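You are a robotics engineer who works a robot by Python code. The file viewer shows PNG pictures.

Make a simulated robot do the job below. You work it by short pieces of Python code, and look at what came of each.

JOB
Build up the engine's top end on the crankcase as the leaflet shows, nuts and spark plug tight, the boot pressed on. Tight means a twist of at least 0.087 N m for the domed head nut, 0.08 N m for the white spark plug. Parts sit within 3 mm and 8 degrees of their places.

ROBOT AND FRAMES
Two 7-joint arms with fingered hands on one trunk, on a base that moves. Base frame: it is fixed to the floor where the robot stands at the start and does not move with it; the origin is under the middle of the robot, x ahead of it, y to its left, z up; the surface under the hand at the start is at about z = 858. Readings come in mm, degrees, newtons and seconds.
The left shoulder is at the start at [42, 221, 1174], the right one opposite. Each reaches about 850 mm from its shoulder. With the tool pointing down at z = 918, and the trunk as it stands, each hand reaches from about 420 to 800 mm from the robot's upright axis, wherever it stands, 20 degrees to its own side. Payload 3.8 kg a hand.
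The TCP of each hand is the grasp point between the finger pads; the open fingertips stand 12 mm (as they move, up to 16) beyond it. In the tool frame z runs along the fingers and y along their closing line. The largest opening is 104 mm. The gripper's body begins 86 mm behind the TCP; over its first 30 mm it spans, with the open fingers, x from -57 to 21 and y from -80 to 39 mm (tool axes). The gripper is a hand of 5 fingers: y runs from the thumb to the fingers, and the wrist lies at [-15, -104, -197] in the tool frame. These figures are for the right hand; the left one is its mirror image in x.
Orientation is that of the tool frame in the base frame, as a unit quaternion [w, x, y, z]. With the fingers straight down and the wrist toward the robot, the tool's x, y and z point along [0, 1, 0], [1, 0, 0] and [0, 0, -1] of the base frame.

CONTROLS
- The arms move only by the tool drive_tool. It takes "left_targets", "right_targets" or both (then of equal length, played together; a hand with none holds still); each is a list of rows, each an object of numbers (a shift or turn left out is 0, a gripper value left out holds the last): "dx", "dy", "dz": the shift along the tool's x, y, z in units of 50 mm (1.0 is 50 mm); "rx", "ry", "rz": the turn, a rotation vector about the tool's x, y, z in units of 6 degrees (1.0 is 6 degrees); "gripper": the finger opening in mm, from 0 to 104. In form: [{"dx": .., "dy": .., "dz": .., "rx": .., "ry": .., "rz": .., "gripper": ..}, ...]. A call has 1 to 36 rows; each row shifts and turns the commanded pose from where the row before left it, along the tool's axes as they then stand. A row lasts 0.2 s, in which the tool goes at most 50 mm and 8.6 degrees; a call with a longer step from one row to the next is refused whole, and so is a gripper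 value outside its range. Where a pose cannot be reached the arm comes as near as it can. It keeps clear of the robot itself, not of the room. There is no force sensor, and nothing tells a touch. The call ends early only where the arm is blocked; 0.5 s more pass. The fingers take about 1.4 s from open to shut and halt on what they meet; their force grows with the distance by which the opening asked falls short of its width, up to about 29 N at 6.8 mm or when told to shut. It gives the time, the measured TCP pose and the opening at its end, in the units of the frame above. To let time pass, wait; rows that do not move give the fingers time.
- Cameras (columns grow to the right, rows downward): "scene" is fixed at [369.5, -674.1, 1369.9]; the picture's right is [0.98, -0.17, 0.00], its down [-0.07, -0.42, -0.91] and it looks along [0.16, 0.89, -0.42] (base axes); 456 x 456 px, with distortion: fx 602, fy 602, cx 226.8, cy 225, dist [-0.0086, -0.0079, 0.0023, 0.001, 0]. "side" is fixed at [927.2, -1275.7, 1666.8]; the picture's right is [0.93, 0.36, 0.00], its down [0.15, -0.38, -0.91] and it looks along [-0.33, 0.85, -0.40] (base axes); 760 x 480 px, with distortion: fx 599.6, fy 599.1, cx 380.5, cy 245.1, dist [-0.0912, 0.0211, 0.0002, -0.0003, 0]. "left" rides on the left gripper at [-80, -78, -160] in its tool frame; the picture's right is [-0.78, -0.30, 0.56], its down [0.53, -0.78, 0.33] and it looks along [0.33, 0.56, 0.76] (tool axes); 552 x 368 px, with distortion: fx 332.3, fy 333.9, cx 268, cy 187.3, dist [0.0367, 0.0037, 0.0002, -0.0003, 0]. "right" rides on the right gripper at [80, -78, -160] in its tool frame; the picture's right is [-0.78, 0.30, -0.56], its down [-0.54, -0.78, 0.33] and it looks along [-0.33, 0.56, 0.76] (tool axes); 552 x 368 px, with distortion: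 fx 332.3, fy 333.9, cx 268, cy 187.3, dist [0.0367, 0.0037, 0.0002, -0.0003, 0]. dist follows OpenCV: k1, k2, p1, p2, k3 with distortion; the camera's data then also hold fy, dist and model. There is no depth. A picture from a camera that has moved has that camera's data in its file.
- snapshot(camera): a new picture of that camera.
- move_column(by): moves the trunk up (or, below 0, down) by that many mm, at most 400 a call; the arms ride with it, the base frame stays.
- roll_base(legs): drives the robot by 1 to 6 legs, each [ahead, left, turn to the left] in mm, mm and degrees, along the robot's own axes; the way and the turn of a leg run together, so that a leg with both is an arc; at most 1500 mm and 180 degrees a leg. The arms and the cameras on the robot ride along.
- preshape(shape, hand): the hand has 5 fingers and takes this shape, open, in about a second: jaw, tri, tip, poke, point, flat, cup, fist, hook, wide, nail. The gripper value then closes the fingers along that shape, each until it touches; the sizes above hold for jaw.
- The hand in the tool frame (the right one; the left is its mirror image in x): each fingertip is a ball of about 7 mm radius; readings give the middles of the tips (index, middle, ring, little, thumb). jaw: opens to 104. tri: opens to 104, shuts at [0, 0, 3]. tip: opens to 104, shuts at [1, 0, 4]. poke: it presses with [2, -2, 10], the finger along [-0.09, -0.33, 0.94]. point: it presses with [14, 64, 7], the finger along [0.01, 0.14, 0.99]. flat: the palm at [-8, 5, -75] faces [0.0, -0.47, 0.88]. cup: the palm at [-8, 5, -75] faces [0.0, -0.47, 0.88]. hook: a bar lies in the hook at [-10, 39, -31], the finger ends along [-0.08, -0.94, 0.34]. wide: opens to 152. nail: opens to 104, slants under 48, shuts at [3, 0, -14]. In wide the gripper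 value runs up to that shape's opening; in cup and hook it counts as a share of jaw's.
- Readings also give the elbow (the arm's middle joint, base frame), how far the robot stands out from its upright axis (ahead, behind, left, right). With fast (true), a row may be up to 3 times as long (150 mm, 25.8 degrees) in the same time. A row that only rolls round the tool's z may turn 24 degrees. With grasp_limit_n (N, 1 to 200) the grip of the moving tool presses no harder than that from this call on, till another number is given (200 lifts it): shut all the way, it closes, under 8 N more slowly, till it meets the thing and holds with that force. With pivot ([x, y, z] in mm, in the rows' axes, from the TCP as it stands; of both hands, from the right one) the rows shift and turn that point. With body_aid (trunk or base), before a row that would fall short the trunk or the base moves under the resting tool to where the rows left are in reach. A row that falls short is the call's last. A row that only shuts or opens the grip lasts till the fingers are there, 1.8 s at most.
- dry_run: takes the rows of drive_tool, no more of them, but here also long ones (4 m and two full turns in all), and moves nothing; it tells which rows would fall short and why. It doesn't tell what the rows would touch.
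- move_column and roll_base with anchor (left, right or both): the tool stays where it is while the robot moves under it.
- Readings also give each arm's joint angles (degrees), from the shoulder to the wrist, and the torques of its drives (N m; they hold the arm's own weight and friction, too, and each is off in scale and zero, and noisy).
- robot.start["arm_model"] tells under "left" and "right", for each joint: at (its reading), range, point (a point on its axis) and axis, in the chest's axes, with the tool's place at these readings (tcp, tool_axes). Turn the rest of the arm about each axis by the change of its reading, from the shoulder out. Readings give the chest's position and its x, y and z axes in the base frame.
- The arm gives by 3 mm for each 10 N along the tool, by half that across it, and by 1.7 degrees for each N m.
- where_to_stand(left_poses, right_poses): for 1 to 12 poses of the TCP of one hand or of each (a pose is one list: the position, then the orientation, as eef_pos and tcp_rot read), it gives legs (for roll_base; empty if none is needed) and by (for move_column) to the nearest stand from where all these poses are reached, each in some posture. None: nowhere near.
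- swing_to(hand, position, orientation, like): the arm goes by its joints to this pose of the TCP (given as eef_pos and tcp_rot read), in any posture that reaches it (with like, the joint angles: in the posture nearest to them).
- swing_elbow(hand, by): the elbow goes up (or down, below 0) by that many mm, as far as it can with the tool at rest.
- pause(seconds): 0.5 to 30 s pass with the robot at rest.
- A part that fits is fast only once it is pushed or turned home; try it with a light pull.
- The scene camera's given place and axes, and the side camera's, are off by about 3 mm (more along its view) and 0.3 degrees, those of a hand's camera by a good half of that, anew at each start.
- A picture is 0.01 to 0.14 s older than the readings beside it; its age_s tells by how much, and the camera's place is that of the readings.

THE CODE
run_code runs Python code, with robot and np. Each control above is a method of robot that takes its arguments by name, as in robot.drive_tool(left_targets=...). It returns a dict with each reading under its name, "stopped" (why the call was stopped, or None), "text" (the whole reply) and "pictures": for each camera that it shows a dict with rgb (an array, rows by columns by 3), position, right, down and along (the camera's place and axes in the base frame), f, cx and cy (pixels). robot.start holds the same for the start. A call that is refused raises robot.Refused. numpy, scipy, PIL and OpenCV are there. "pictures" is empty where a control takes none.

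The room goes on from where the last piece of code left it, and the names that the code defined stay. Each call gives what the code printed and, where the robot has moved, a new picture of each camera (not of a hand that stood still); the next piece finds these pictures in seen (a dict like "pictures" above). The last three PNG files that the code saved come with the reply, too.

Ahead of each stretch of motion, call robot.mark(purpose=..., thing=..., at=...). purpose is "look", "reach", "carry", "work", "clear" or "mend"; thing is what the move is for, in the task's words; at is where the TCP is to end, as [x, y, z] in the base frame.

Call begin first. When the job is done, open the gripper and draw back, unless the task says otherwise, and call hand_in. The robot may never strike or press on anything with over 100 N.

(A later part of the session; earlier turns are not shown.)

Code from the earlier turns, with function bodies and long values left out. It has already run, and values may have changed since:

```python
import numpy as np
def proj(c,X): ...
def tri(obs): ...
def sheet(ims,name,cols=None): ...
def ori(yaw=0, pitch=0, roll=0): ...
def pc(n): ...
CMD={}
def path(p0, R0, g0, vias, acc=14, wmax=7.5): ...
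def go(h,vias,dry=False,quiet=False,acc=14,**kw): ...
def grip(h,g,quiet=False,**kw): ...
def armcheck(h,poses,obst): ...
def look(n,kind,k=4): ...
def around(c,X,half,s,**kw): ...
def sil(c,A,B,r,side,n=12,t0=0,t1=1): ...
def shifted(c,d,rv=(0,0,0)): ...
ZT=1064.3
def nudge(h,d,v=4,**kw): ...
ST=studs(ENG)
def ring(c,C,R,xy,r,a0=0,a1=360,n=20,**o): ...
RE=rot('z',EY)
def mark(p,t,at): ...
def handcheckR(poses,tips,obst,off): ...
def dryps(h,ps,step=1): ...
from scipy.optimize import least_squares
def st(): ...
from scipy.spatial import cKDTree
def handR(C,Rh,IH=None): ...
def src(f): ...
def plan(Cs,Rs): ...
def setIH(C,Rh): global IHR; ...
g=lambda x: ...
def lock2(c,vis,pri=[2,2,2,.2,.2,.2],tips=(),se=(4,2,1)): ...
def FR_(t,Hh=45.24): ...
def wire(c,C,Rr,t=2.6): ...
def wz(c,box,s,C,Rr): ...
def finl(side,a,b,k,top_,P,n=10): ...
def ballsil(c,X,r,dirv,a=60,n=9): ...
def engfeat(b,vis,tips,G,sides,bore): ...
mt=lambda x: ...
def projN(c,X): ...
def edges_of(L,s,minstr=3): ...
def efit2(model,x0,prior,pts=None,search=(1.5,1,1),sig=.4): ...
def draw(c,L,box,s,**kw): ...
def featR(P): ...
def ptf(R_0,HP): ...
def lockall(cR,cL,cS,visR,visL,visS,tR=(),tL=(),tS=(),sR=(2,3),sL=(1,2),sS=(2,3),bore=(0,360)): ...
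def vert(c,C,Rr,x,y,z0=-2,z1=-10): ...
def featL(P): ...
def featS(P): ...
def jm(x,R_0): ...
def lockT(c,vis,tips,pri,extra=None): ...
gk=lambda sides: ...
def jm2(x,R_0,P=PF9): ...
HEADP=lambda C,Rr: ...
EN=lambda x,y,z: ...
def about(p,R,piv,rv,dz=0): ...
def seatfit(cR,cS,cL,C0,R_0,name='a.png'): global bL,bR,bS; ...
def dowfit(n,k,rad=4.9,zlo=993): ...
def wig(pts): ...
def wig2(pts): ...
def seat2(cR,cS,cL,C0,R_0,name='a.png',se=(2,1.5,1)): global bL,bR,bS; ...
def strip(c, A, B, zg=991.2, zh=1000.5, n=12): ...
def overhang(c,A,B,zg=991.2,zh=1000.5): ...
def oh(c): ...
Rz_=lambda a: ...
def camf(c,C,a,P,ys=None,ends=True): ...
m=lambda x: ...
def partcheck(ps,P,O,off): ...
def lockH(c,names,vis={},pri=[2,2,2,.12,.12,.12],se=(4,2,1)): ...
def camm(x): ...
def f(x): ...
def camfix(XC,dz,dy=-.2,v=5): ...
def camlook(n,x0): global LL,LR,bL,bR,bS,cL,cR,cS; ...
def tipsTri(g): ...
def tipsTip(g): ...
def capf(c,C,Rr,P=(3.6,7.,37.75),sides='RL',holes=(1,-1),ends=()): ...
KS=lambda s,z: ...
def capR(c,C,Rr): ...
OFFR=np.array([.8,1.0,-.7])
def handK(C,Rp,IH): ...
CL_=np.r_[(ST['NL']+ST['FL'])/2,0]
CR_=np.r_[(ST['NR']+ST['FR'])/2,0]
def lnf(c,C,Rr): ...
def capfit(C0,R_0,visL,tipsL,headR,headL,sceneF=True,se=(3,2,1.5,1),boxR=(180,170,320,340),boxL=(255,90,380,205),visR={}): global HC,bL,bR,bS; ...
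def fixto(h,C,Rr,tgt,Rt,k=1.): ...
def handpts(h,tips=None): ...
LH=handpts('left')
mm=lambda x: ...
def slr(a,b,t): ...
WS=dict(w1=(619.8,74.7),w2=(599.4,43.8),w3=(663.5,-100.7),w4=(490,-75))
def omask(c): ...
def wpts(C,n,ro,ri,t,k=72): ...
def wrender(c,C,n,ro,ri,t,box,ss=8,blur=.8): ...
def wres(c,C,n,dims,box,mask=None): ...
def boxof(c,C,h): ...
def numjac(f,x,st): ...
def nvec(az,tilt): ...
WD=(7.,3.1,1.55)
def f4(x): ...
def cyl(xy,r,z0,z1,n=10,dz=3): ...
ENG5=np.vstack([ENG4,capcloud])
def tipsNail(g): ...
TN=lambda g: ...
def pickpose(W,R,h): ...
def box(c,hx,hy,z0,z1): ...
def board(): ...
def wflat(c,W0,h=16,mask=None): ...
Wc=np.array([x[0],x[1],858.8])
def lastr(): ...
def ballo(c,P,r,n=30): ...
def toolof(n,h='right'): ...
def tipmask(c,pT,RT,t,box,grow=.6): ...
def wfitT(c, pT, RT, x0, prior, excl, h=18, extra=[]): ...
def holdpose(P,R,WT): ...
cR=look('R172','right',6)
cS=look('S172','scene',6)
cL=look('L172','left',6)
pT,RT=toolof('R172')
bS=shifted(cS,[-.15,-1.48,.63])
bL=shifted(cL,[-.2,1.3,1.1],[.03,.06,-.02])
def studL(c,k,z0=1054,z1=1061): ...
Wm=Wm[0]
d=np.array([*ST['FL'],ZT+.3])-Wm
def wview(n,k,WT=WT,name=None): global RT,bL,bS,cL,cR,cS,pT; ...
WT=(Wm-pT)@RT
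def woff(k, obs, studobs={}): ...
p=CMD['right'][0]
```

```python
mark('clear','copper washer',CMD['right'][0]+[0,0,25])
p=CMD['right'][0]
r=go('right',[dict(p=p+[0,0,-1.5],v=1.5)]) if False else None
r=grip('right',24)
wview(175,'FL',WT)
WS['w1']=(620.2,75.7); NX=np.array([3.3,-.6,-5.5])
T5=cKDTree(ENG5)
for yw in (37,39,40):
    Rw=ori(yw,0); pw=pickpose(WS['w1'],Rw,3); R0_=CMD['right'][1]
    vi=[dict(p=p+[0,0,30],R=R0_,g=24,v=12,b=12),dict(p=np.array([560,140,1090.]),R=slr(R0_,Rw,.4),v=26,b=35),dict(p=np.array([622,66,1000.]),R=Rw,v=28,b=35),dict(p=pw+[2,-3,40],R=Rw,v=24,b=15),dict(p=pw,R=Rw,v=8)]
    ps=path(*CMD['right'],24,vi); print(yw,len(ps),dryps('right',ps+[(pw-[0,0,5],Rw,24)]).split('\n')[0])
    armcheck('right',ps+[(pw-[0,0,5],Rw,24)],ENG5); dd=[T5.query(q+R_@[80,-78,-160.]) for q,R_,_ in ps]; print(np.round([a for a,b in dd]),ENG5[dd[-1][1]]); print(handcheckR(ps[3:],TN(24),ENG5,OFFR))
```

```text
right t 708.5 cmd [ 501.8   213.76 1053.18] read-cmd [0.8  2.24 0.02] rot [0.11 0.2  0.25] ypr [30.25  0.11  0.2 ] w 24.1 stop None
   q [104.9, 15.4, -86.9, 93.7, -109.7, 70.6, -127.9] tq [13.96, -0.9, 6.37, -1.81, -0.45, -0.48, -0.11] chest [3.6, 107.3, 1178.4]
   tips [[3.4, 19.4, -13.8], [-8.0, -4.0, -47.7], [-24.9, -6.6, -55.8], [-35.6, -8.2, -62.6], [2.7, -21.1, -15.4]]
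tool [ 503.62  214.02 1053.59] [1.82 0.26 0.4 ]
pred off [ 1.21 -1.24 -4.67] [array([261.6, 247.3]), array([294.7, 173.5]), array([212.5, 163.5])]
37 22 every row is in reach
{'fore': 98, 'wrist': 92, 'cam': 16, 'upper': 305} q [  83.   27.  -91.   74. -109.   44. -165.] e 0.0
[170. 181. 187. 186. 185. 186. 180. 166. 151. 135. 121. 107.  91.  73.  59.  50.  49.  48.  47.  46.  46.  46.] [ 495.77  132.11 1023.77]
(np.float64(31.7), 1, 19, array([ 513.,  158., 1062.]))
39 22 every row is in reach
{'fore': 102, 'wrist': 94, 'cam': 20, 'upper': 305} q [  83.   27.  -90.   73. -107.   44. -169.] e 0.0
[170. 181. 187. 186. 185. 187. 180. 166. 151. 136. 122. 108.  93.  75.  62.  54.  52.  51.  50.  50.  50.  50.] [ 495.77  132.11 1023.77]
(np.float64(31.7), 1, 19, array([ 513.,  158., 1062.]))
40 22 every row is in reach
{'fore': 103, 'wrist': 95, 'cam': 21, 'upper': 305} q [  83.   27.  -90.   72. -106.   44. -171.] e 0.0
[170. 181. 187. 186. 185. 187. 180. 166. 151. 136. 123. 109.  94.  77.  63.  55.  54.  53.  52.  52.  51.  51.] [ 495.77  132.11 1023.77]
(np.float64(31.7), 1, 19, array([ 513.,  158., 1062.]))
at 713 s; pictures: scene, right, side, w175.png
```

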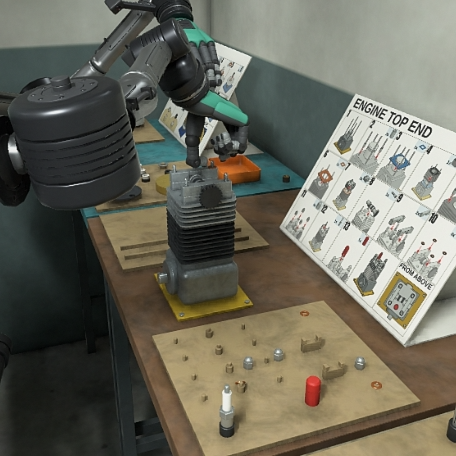

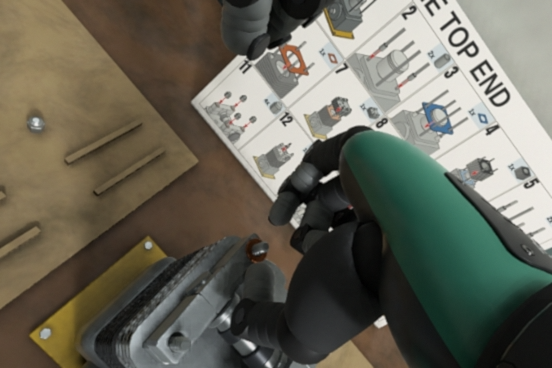

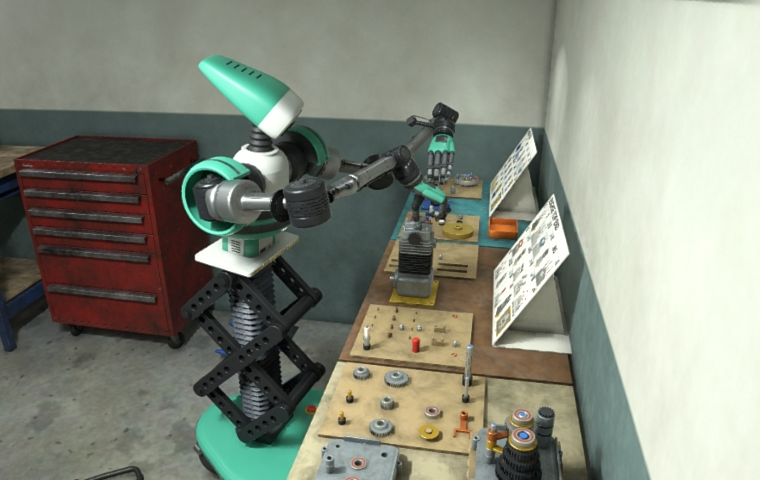

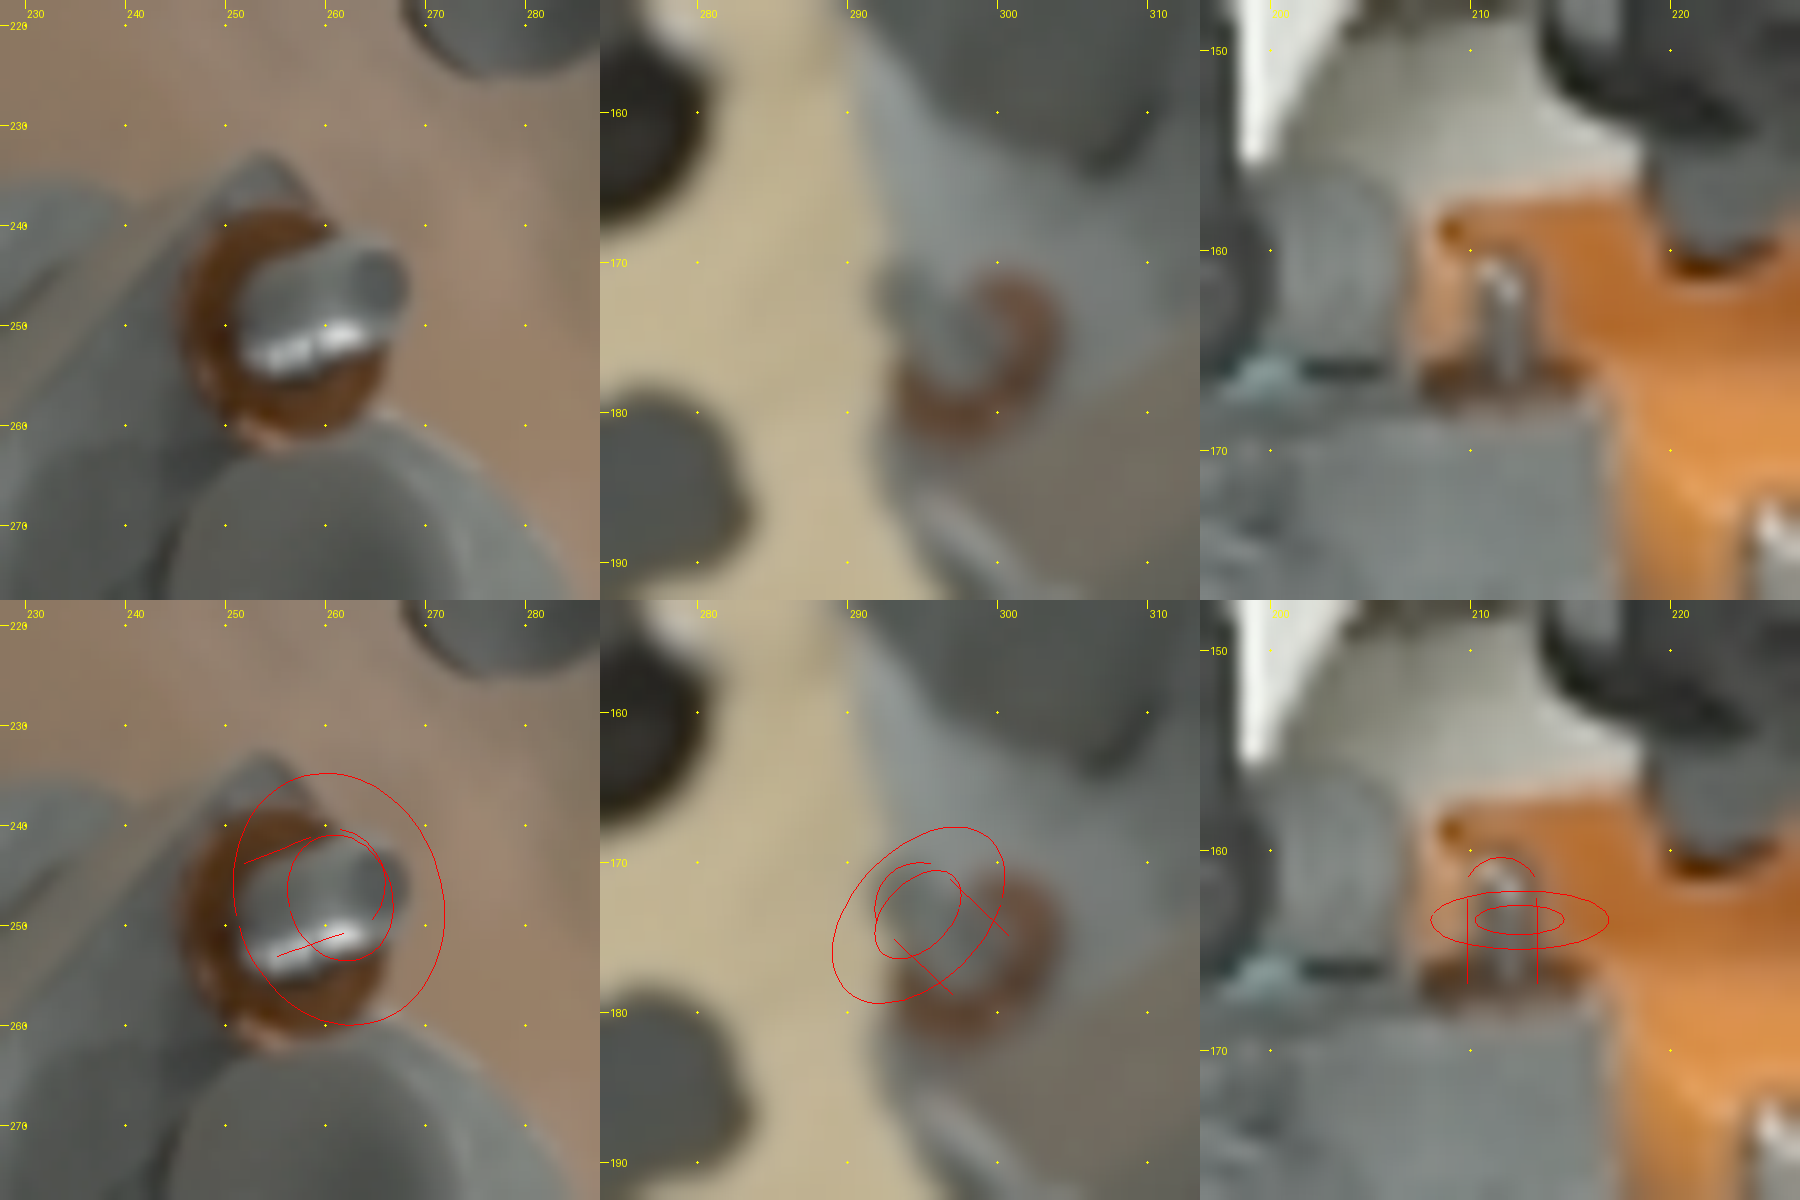

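```python
Rw=ori(38.5,0); pw=pickpose(WS['w1'],Rw,4.5)-[.8,1.6,.4]; R0_=CMD['right'][1]; p=CMD['right'][0]
vi=[dict(p=p+[0,0,30],R=R0_,g=24,v=12,b=12),dict(p=np.array([560,140,1090.]),R=slr(R0_,Rw,.4),v=26,b=35),dict(p=np.array([622,66,1000.]),R=Rw,v=28,b=35),dict(p=pw+[1,-1,40],R=Rw,v=24,b=15),dict(p=pw,R=Rw,v=8)]
mark('reach','copper washer',pw-[0,0,6])
r=go('right',vi)
def pview(n,W0,excl=True):
    global cR,cS,pT,RT,Wc
    cR=look('R%d'%n,'right',5); cS=look('S%d'%n,'scene',4); pT,RT=toolof('R%d'%n); print('tool',pT,pT-CMD['right'][0])
    # use commanded height where the reading is noisy
    x=wflat(cR,W0,15,lambda b:(np.hypot(np.mgrid[b[1]:b[3],b[0]:b[2]][1]-259.5,np.mgrid[b[1]:b[3],b[0]:b[2]][0]-276)>17).astype(float)); Wc=np.array([x[0],x[1],858.8]); print(x,'in tool',(Wc-pT)@RT,proj(cR,Wc))
    D,_=wpts(Wc,np.array([0,0,1.]),*WD); L=[(cR,Wc+D*7+[0,0,.5]),(cR,Wc+D*3.5+[0,0,.7])]
    sheet([draw(cR,L,(220,200,310,300),9,gamma=.6),around(cS,Wc+[0,0,8],25,18,gamma=.6)],'p%d.png'%n)
pview(176,WS['w1'])
```

```text
right t 717.6 cmd [621.12  70.89 857.3 ] read-cmd [ 0.18  3.01 -1.3 ] rot [0.15 0.31 0.06] ypr [38.56  0.15  0.31] w 24.2 stop None
   q [82.6, 26.6, -89.4, 73.0, -107.2, 44.7, -168.1] tq [16.4, -1.04, 6.09, 0.49, -0.03, -0.75, -0.1] chest [3.6, 107.3, 1178.4]
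   tips [[3.4, 19.4, -13.8], [-8.3, -4.1, -46.6], [-24.9, -6.6, -55.8], [-36.3, -7.2, -61.8], [2.7, -21.1, -15.4]]
tool [621.94  72.61 855.43] [ 0.81  1.72 -1.87]
[619.52  74.8    6.98] in tool [ 3.23 -0.53 -3.36] [259.58 245.24]
at 719 s; pictures: scene, right, side, p176.png
```

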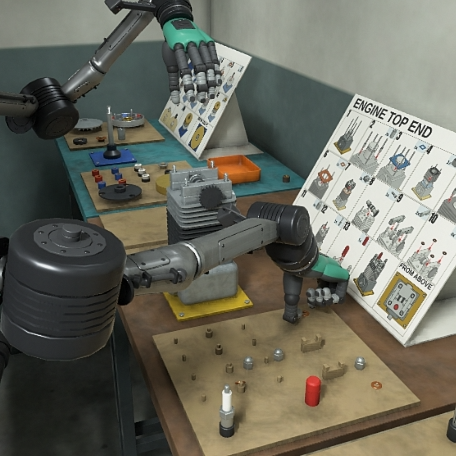

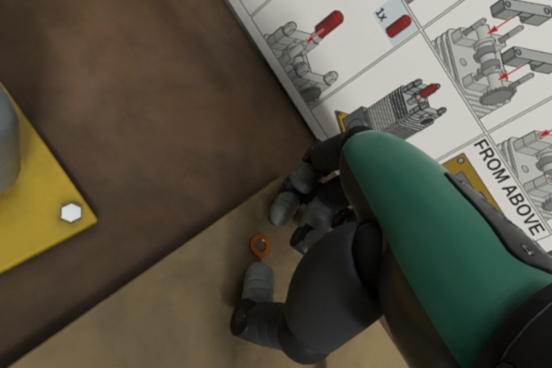

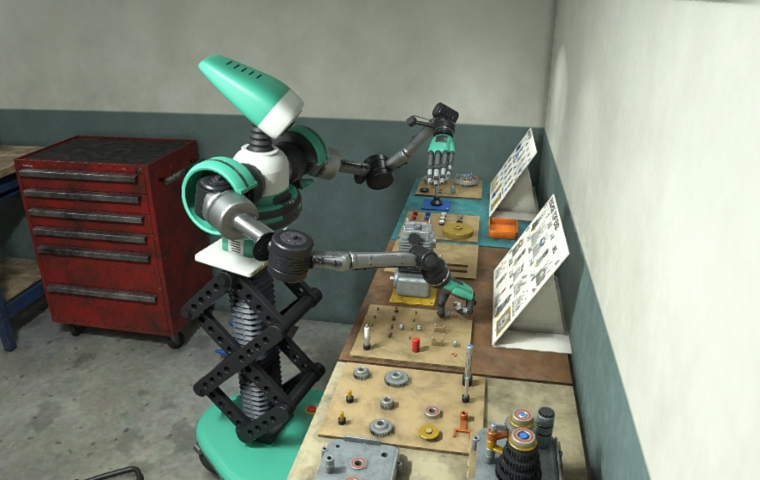

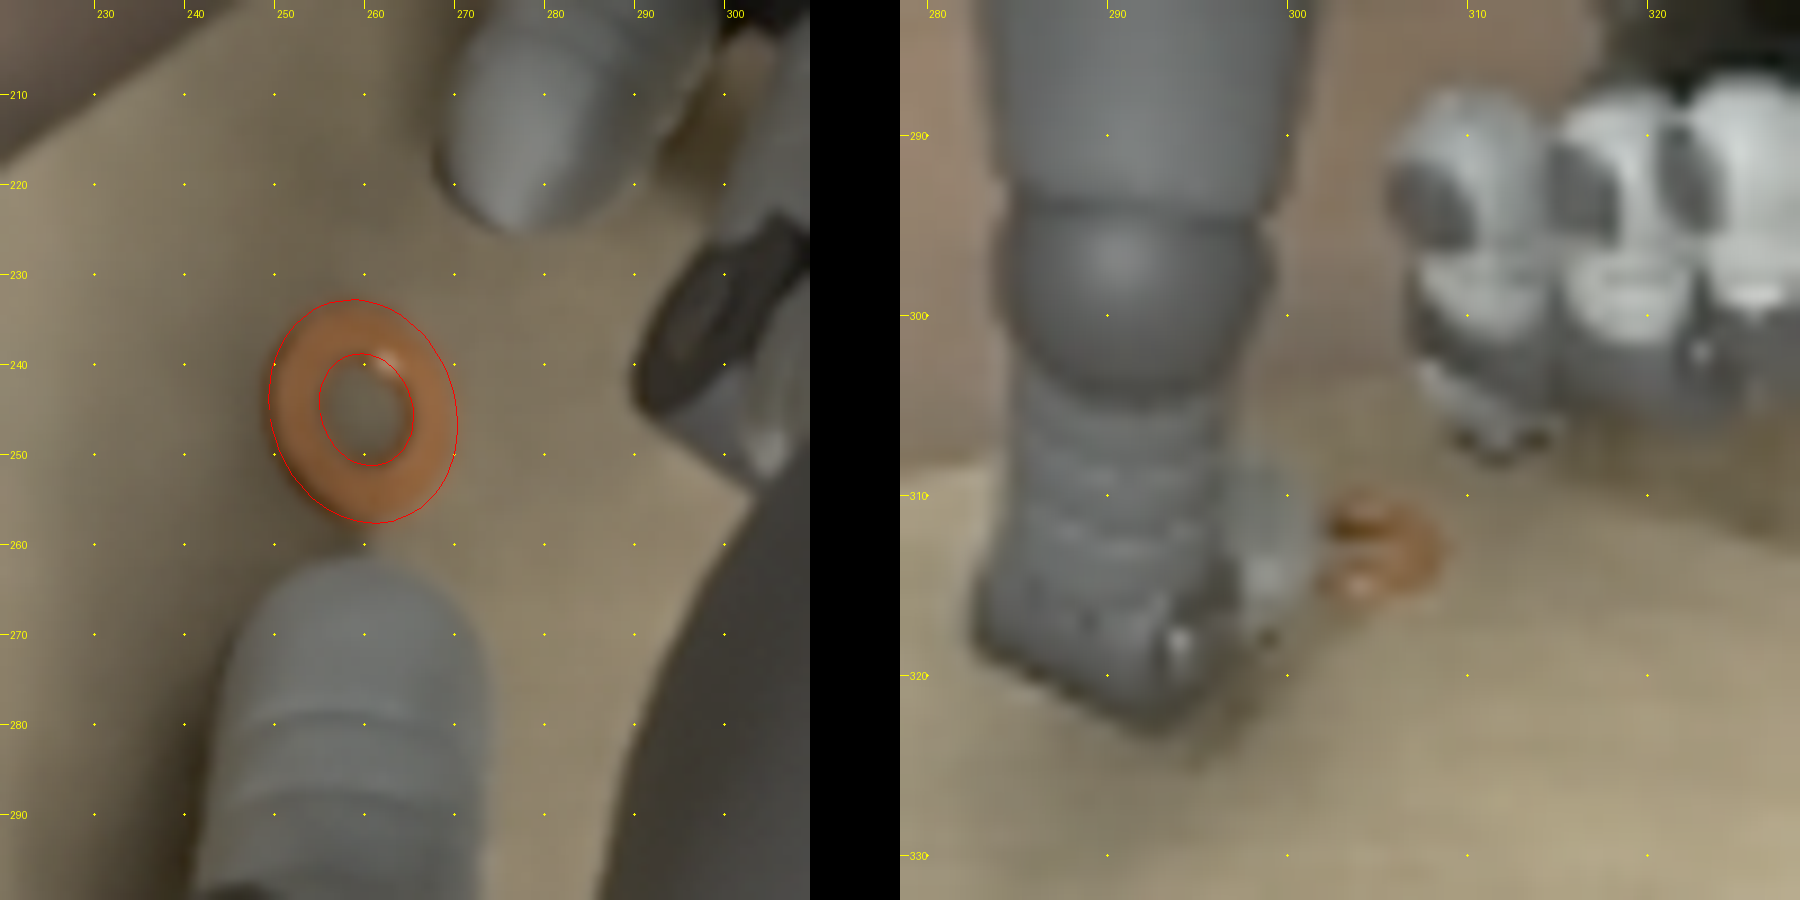

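```python
def wpick(d,zc=850.9,at=None):
    p=CMD['right'][0]+d; p[2]=zc
    go('right',[dict(p=p,v=3)]); grip('right',0,grasp_limit_n=5)
    mark('carry','copper washer',at)
    go('right',[dict(p=p+[0,0,2.4],v=.8,b=0),dict(p=p+[0,0,24],v=8)])
wpick(RT@np.array([-.3,0,0]),850.9,[*ST['NL'],1053])
cR=look('R177','right',5); cS=look('S177','scene',5); pT,RT=toolof('R177')
sheet([draw(cR,[],(220,200,310,300),9,gamma=.6),around(cS,pT+RT@WT,25,18,gamma=.6)],'w177.png')
```

```text
right t 721.7 cmd [621.31  70.66 850.9 ] read-cmd [1.39 2.24 0.6 ] rot [0.15 0.31 0.06] ypr [38.56  0.15  0.31] w 24.3 stop None
   q [82.2, 26.5, -89.5, 72.5, -107.2, 44.2, -168.4] tq [14.77, -1.75, 5.1, -0.32, -0.13, -0.59, -0.16] chest [3.6, 107.4, 1178.4]
   tips [[3.4, 19.4, -13.8], [-8.3, -4.1, -46.6], [-24.9, -6.6, -55.8], [-36.3, -7.2, -61.8], [2.9, -20.1, -15.1]]
right t 722.6 cmd [621.31  70.66 850.9 ] read-cmd [1.49 2.04 0.5 ] rot [ 0.25  0.26 -0.09] ypr [38.41  0.05  0.36] w 13.1 stop None
   q [82.2, 26.5, -89.5, 72.5, -107.2, 44.2, -168.5] tq [14.2, -0.77, 4.85, 0.31, -0.04, -0.39, -0.11] chest [3.4, 107.3, 1178.4]
   tips [[4.6, 11.1, -14.7], [-8.3, -4.1, -46.6], [-24.9, -6.6, -55.8], [-36.3, -7.2, -61.8], [2.6, -15.7, -15.9]]
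right t 724.5 cmd [621.31  70.66 874.9 ] read-cmd [1.89 1.74 0.7 ] rot [ 0.25  0.26 -0.04] ypr [38.46  0.05  0.36] w 6.4 stop None
   q [84.2, 27.3, -88.6, 74.2, -106.2, 46.6, -168.1] tq [16.35, -1.08, 5.88, 0.35, -0.07, -0.66, -0.06] chest [3.6, 107.3, 1178.4]
   tips [[4.2, 8.3, -12.8], [-8.2, -2.6, -55.6], [-24.5, -5.7, -62.7], [-37.2, -5.6, -68.6], [3.0, -14.2, -15.6]]
at 726 s; pictures: scene, right, side, w177.png
```

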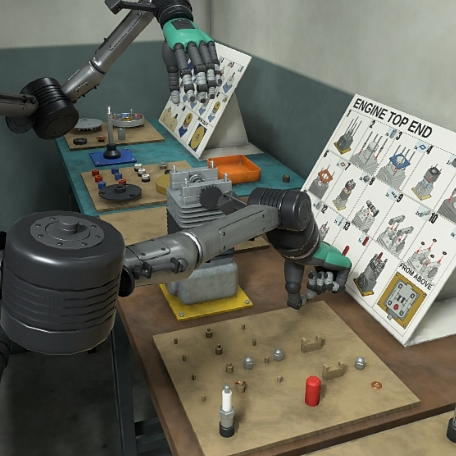

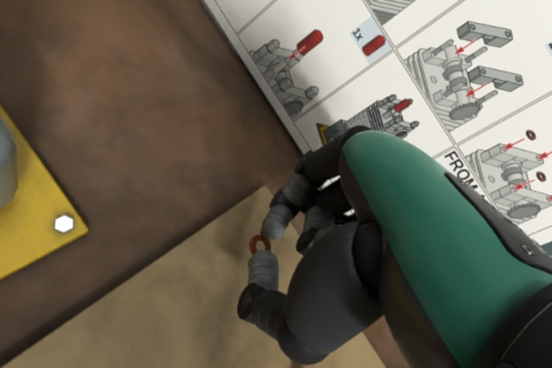

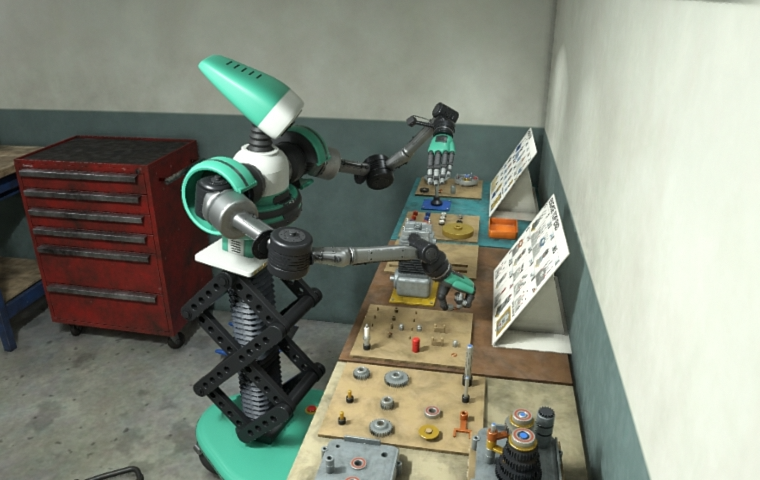

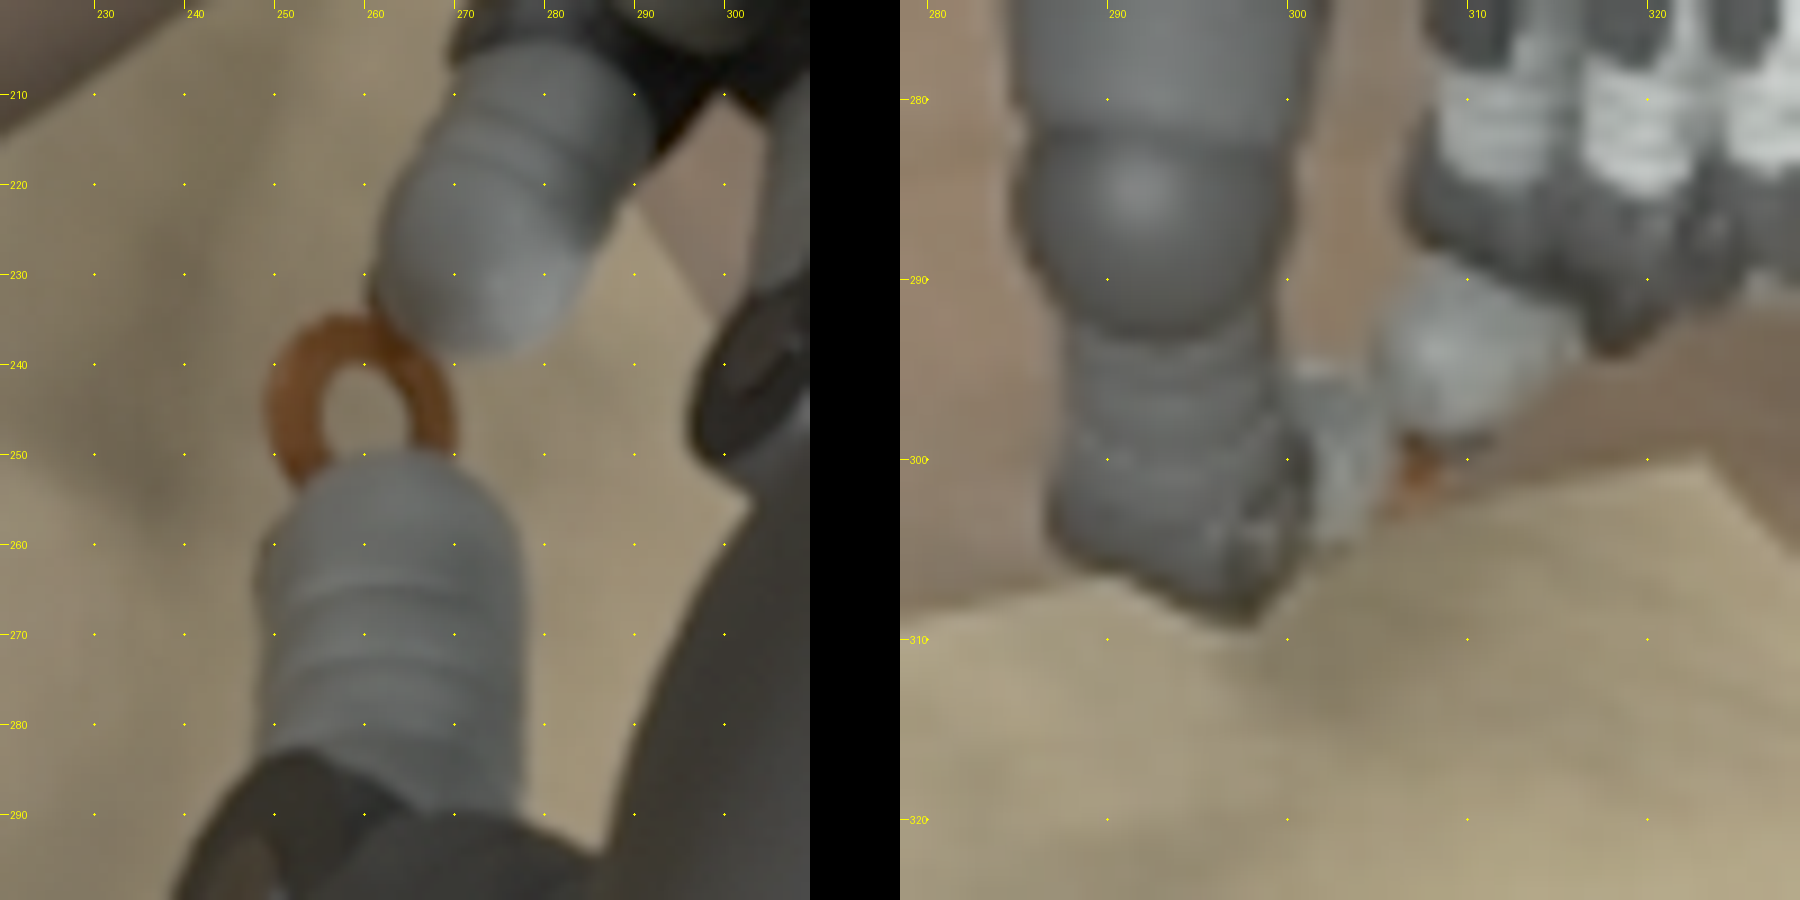

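```python
WT=np.array([4.1,-2.4,-6.5]); OFFR=np.array([.9,1.0,0.])
Rp=ori(30,0); ph=holdpose([*ST['NL'],ZT+3.5],Rp,WT); R0_=CMD['right'][1]; p=CMD['right'][0]
vi=[dict(p=p+[1,-4,60],R=R0_,v=20,b=25),dict(p=np.array([610,65,1050.]),R=R0_,v=28,b=40),dict(p=np.array([525,140,1105.]),R=slr(R0_,Rp,.7),v=28,b=35),dict(p=ph+[0,0,24],R=Rp,v=18,b=10),dict(p=ph,R=Rp,v=6)]
ps=path(*CMD['right'],0,vi); t_=dryps('right',ps).split('\n')[0]; print(len(ps),t_); armcheck('right',ps,ENG5); armcheck('right',ps,LH); hc=handcheckR(ps[:-4],TN(8),ENG5,OFFR); print(hc)
if t_.startswith('every') and hc[0]>12:
    r=go('right',vi); wview(178,'NL',WT)
```

```text
23 every row is in reach
{'fore': 107, 'wrist': 96, 'cam': 20, 'upper': 328} q [ 107.   20.  -86.  108. -110.   76. -119.] e 0.1
{'fore': 164, 'wrist': 114, 'cam': 123, 'upper': 447} q [ 107.   20.  -86.  108. -110.   76. -119.] e 0.1
(np.float64(27.9), 18, 19, array([ 436.,  203., 1062.]))
right t 733.6 cmd [ 441.18  201.69 1061.3 ] read-cmd [ 0.72  0.51 -0.4 ] rot [ 0.17  0.3  -0.  ] ypr [30.    0.17  0.3 ] w 5.8 stop None
   q [109.0, 20.4, -86.7, 108.0, -108.5, 74.3, -118.3] tq [12.35, -0.45, 6.35, -2.37, -0.55, -0.39, -0.11] chest [5.3, 107.1, 1173.7]
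   tips [[3.6, 10.0, -12.7], [-8.7, -2.2, -54.3], [-25.0, -6.4, -62.0], [-35.5, -6.9, -66.5], [2.7, -13.1, -15.6]]
tool [ 441.57  203.33 1061.71] [0.39 1.64 0.41]
pred off [-0.48  0.6   3.94] [array([260.3, 246.3]), array([345. , 132.3]), array([173.1, 162.4])]
at 736 s; pictures: scene, right, side, w178.png
```

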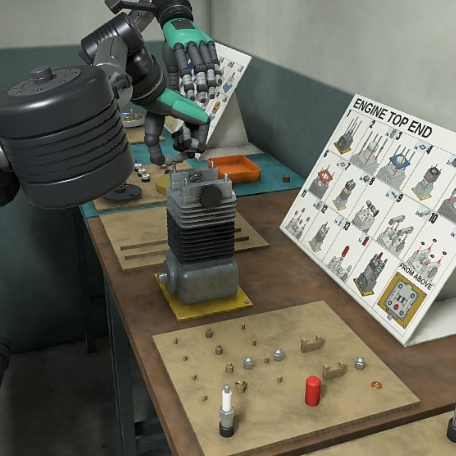

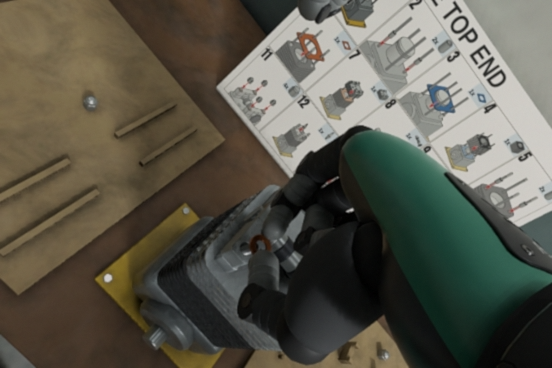

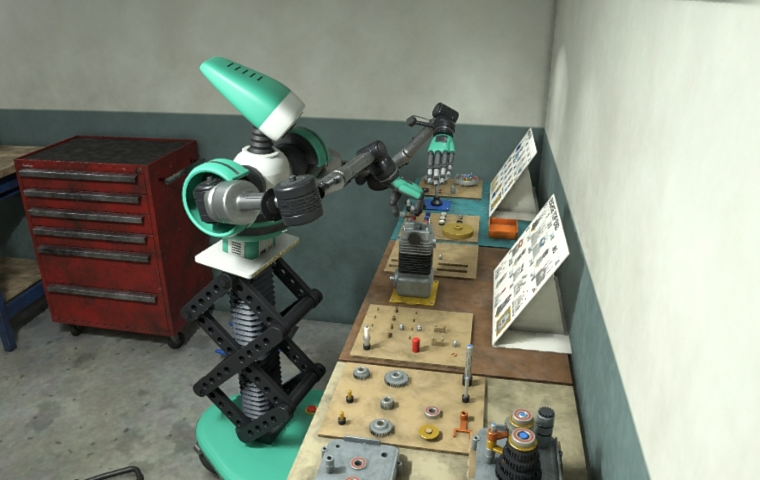

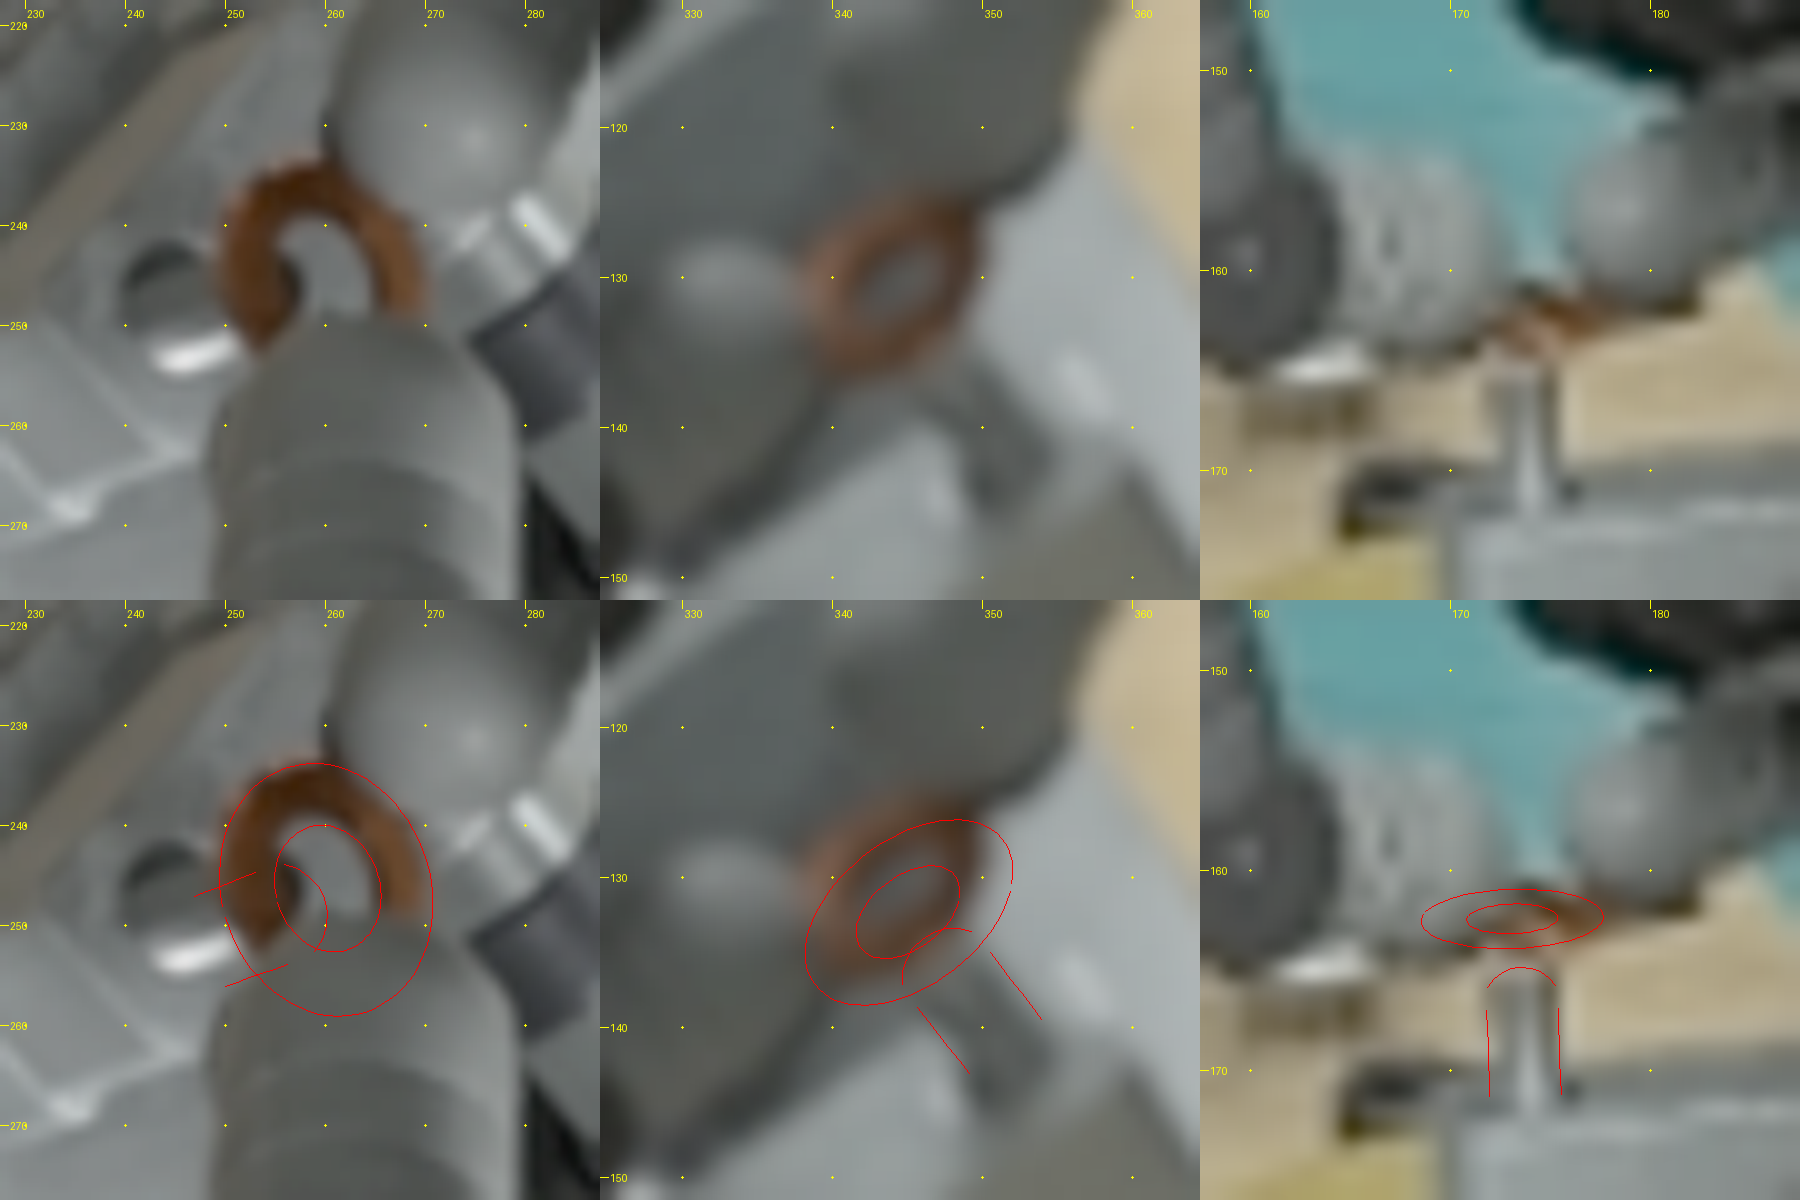

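```python
X=woff('NL',[(cR,(259.6,245.5)),(bL,(344.1,130.3)),(bS,(173.9,162.6))],{0:(-2.2,-1.0),1:(-.3,0),2:(.1,0)})
X=woff('NL',[(cR,(259.6,245.5)),(bL,(344.1,130.3))],{0:(-2.2,-1.0),1:(-.3,0)})
X=woff('NL',[(bL,(344.1,130.3)),(bS,(173.9,162.6))],{0:(-.3,0),1:(.1,0)})
```

```text
off [-0.46 -0.02  5.04] [ 0.21  0.37 -0.07  0.84 -0.66 -0.71]
off [-1.17  0.4   6.17] [ 0.07 -0.02  0.11  0.02]
off [-0.24 -1.96  4.31] [-0.23  0.06 -0.38  0.14]
at 736 s; pictures: none, as the robot has not moved
```

```python
def gray(c): return c['rgb'].astype(np.float32).mean(2)
cLref=pc('L167')
def capL(c,k,sides):
    C=np.array([*(CL_ if k=='L' else CR_)[:2],1053.6]); return C
def mref(x):
    b=shifted(cLref,x[:3],x[3:6]); L=[]
    for k in ST: L+=[(b,sil(b,[*ST[k],1055],[*ST[k],1061],2.75,sd,5)) for sd in(1,-1)]
    L+=[ballsil(b,[*ST[k],ZT-3],3,np.array([0,0,1.])) for k in('NR',)]
    return L
Lr=shifted(cLref,[-.2,1.3,1.1],[.03,.06,-.02])
def regL(c,box=(318,150,372,200)):
    a=gray(cLref)[box[1]:box[3],box[0]:box[2]]; G=gray(c); best=None
    from scipy.ndimage import map_coordinates,gaussian_filter
    yy,xx=np.mgrid[box[1]:box[3],box[0]:box[2]].astype(float); xc,yc=xx.mean(),yy.mean()
    hp=lambda z:z-gaussian_filter(z,4)
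    A=hp(a)
    def f(x): 
        B=hp(map_coordinates(G,[yy+x[1]+x[2]*(xx-xc)/100,xx+x[0]-x[2]*(yy-yc)/100],order=3)); return (B*x[3]-A).ravel()
    s=least_squares(f,[0,0,0,1],loss='soft_l1',f_scale=3,diff_step=None,x_scale=1,jac=lambda x:numjac(f,x,[.05,.05,.05,.01])); return s.x
print(regL(cL),regL(pc('L173')),regL(pc('L175')))
for n in('L178','L173','L175'):
    b=shifted(pc(n),[-.2,1.3,1.1],[.03,.06,-.02]); P=EN(0,38,1040); print(n,proj(b,P)-proj(Lr,P))
L=[l for k in ST for l in studL(Lr,k)]+[ring(Lr,np.array([*ST[k],1053.6]),RE,(0,0),3.7) for k in ST]
draw(Lr,L,(270,90,380,200),12,gamma=.8).save('a.png')
```

```text
[ 0.03 -0.03  0.26  1.05] [ 0.05 -0.03 -0.26  1.09] [ 0.07 -0.03 -0.33  1.08]
L178 [0. 0.]
L173 [0. 0.]
L175 [0. 0.]
at 736 s; pictures: a.png
```

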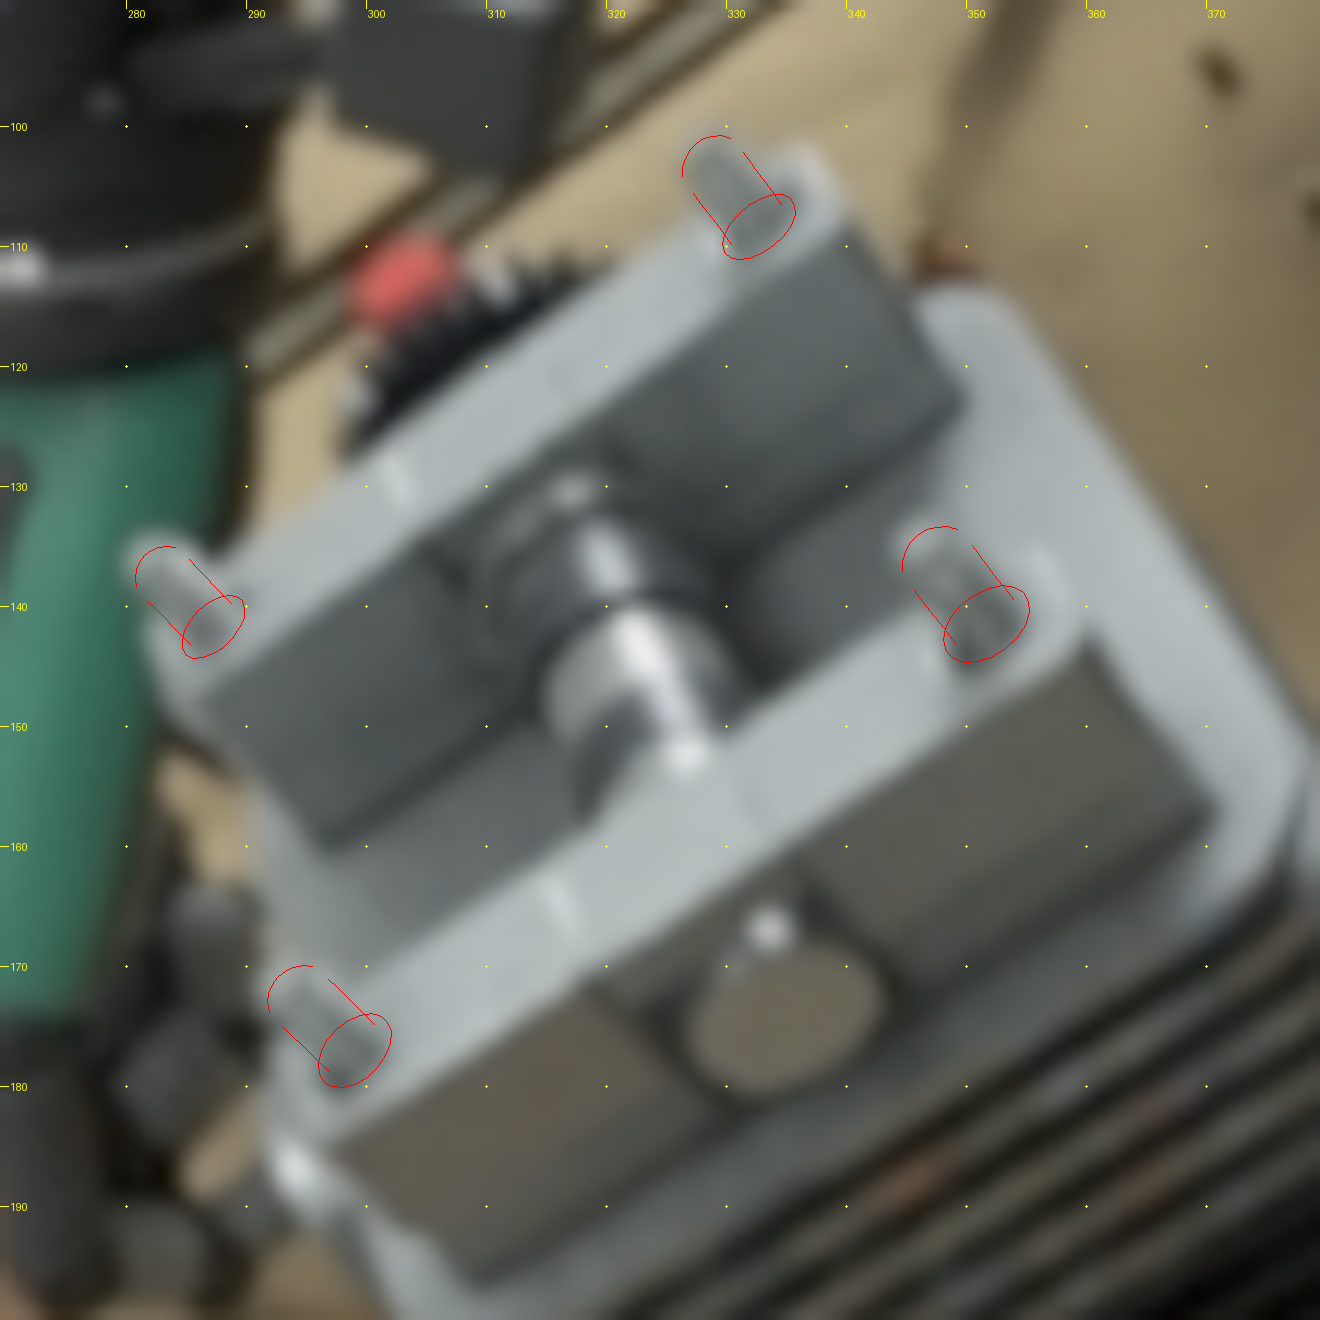

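```python
def capE(c,k,sides,z=1053.6):
    C=np.array([*(CL_ if k=='L' else CR_)[:2],z]); return lnf(c,C,RE)
def mR(x):
    b=shifted(cR,x[:3]); l=capE(b,'L','')
    return [l((-36,7),(-22,7)),l((-36,-7),(-34,-7)),l((-38,-5),(-38,5)),(b,sil(b,[*ST['NL'],1054.5],[*ST['NL'],1058],2.75,1,5)),(b,sil(b,[*ST['NL'],1054.5],[*ST['NL'],1058],2.75,-1,5)),ring(b,np.array([*ST['NL'],1053.6]),RE,(0,0),3.7,60,200)]
b=shifted(cR,[0,0,0]); L=mR(np.zeros(3)); L=[(cR,l[1]) for l in L]
X=woff('NL',[(cR,(259.6,245.5)),(bL,(344.2,130.3)),(bS,(173.3,162.3))],{0:(-3.3,-1.7),1:(-.1,0),2:(.1,0)})
X=woff('NL',[(cR,(259.6,245.5)),(bL,(344.2,130.3))],{0:(-3.3,-1.7),1:(-.1,0)})
draw(cR,L,(215,215,285,285),14,gamma=.8).save('a.png')
```

```text
off [-0.43 -0.49  5.34] [-0.12  0.26 -0.22  0.32 -0.02 -0.5 ]
off [-0.71 -0.3   5.87] [-0.11  0.03 -0.19 -0.04]
at 736 s; pictures: a.png
```

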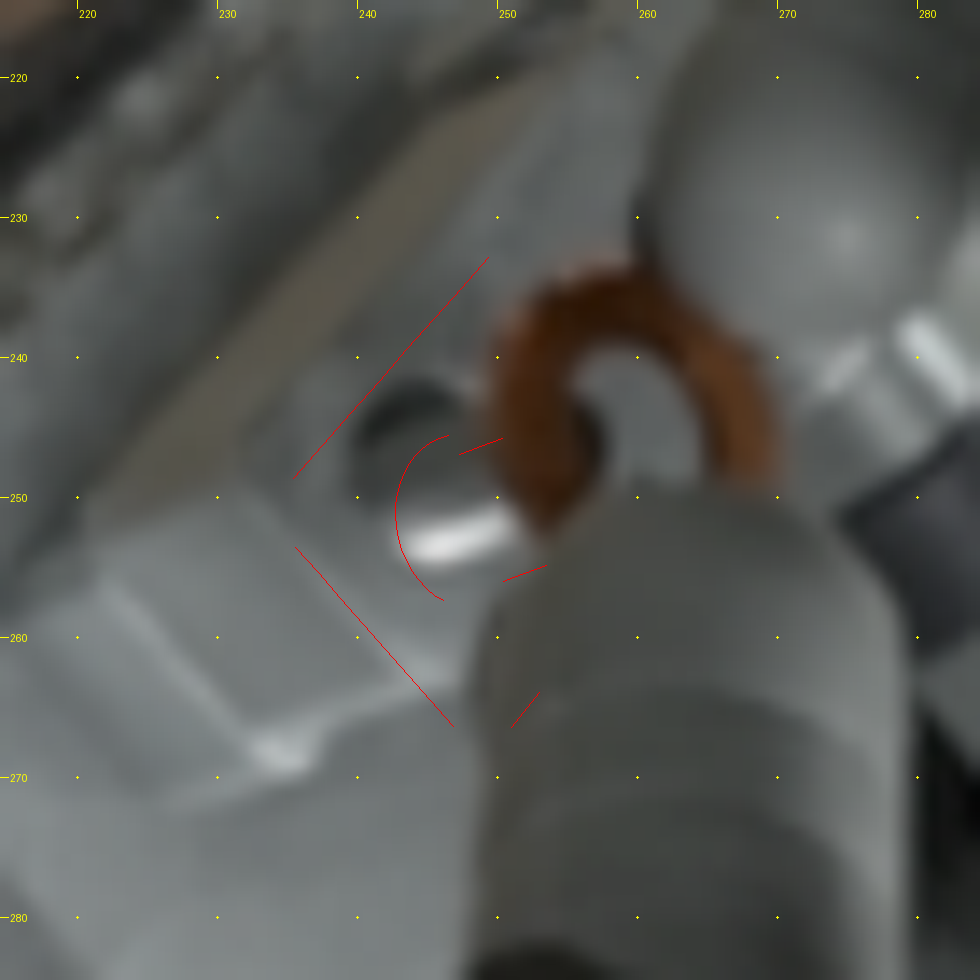

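```python
p=CMD['right'][0]
r=go('right',[dict(p=p+[0,0,-4],v=2.5,b=0),dict(p=p+[0,0,-9.6],v=1.6)])
wview(179,'NL',WT)
```

```text
right t 739.4 cmd [ 441.18  201.69 1051.7 ] read-cmd [ 0.62  2.31 -1.5 ] rot [ 0.33  0.34 -0.  ] ypr [30.    0.13  0.45] w 6.9 stop None
   q [108.2, 20.2, -87.5, 108.2, -109.8, 73.6, -117.6] tq [11.6, -0.29, 6.05, -2.29, -0.48, -0.53, -0.1] chest [5.3, 107.0, 1173.7]
   tips [[4.6, 9.3, -13.7], [-8.1, -4.4, -52.3], [-25.5, -5.6, -61.3], [-35.5, -6.9, -66.5], [3.0, -13.8, -14.8]]
tool [ 443.27  204.49 1052.24] [2.09 2.8  0.54]
pred off [ 1.21  1.77 -5.54] [array([260.3, 246.3]), array([348.3, 140.1]), array([174.3, 167.9])]
at 742 s; pictures: scene, right, side, w179.png
```

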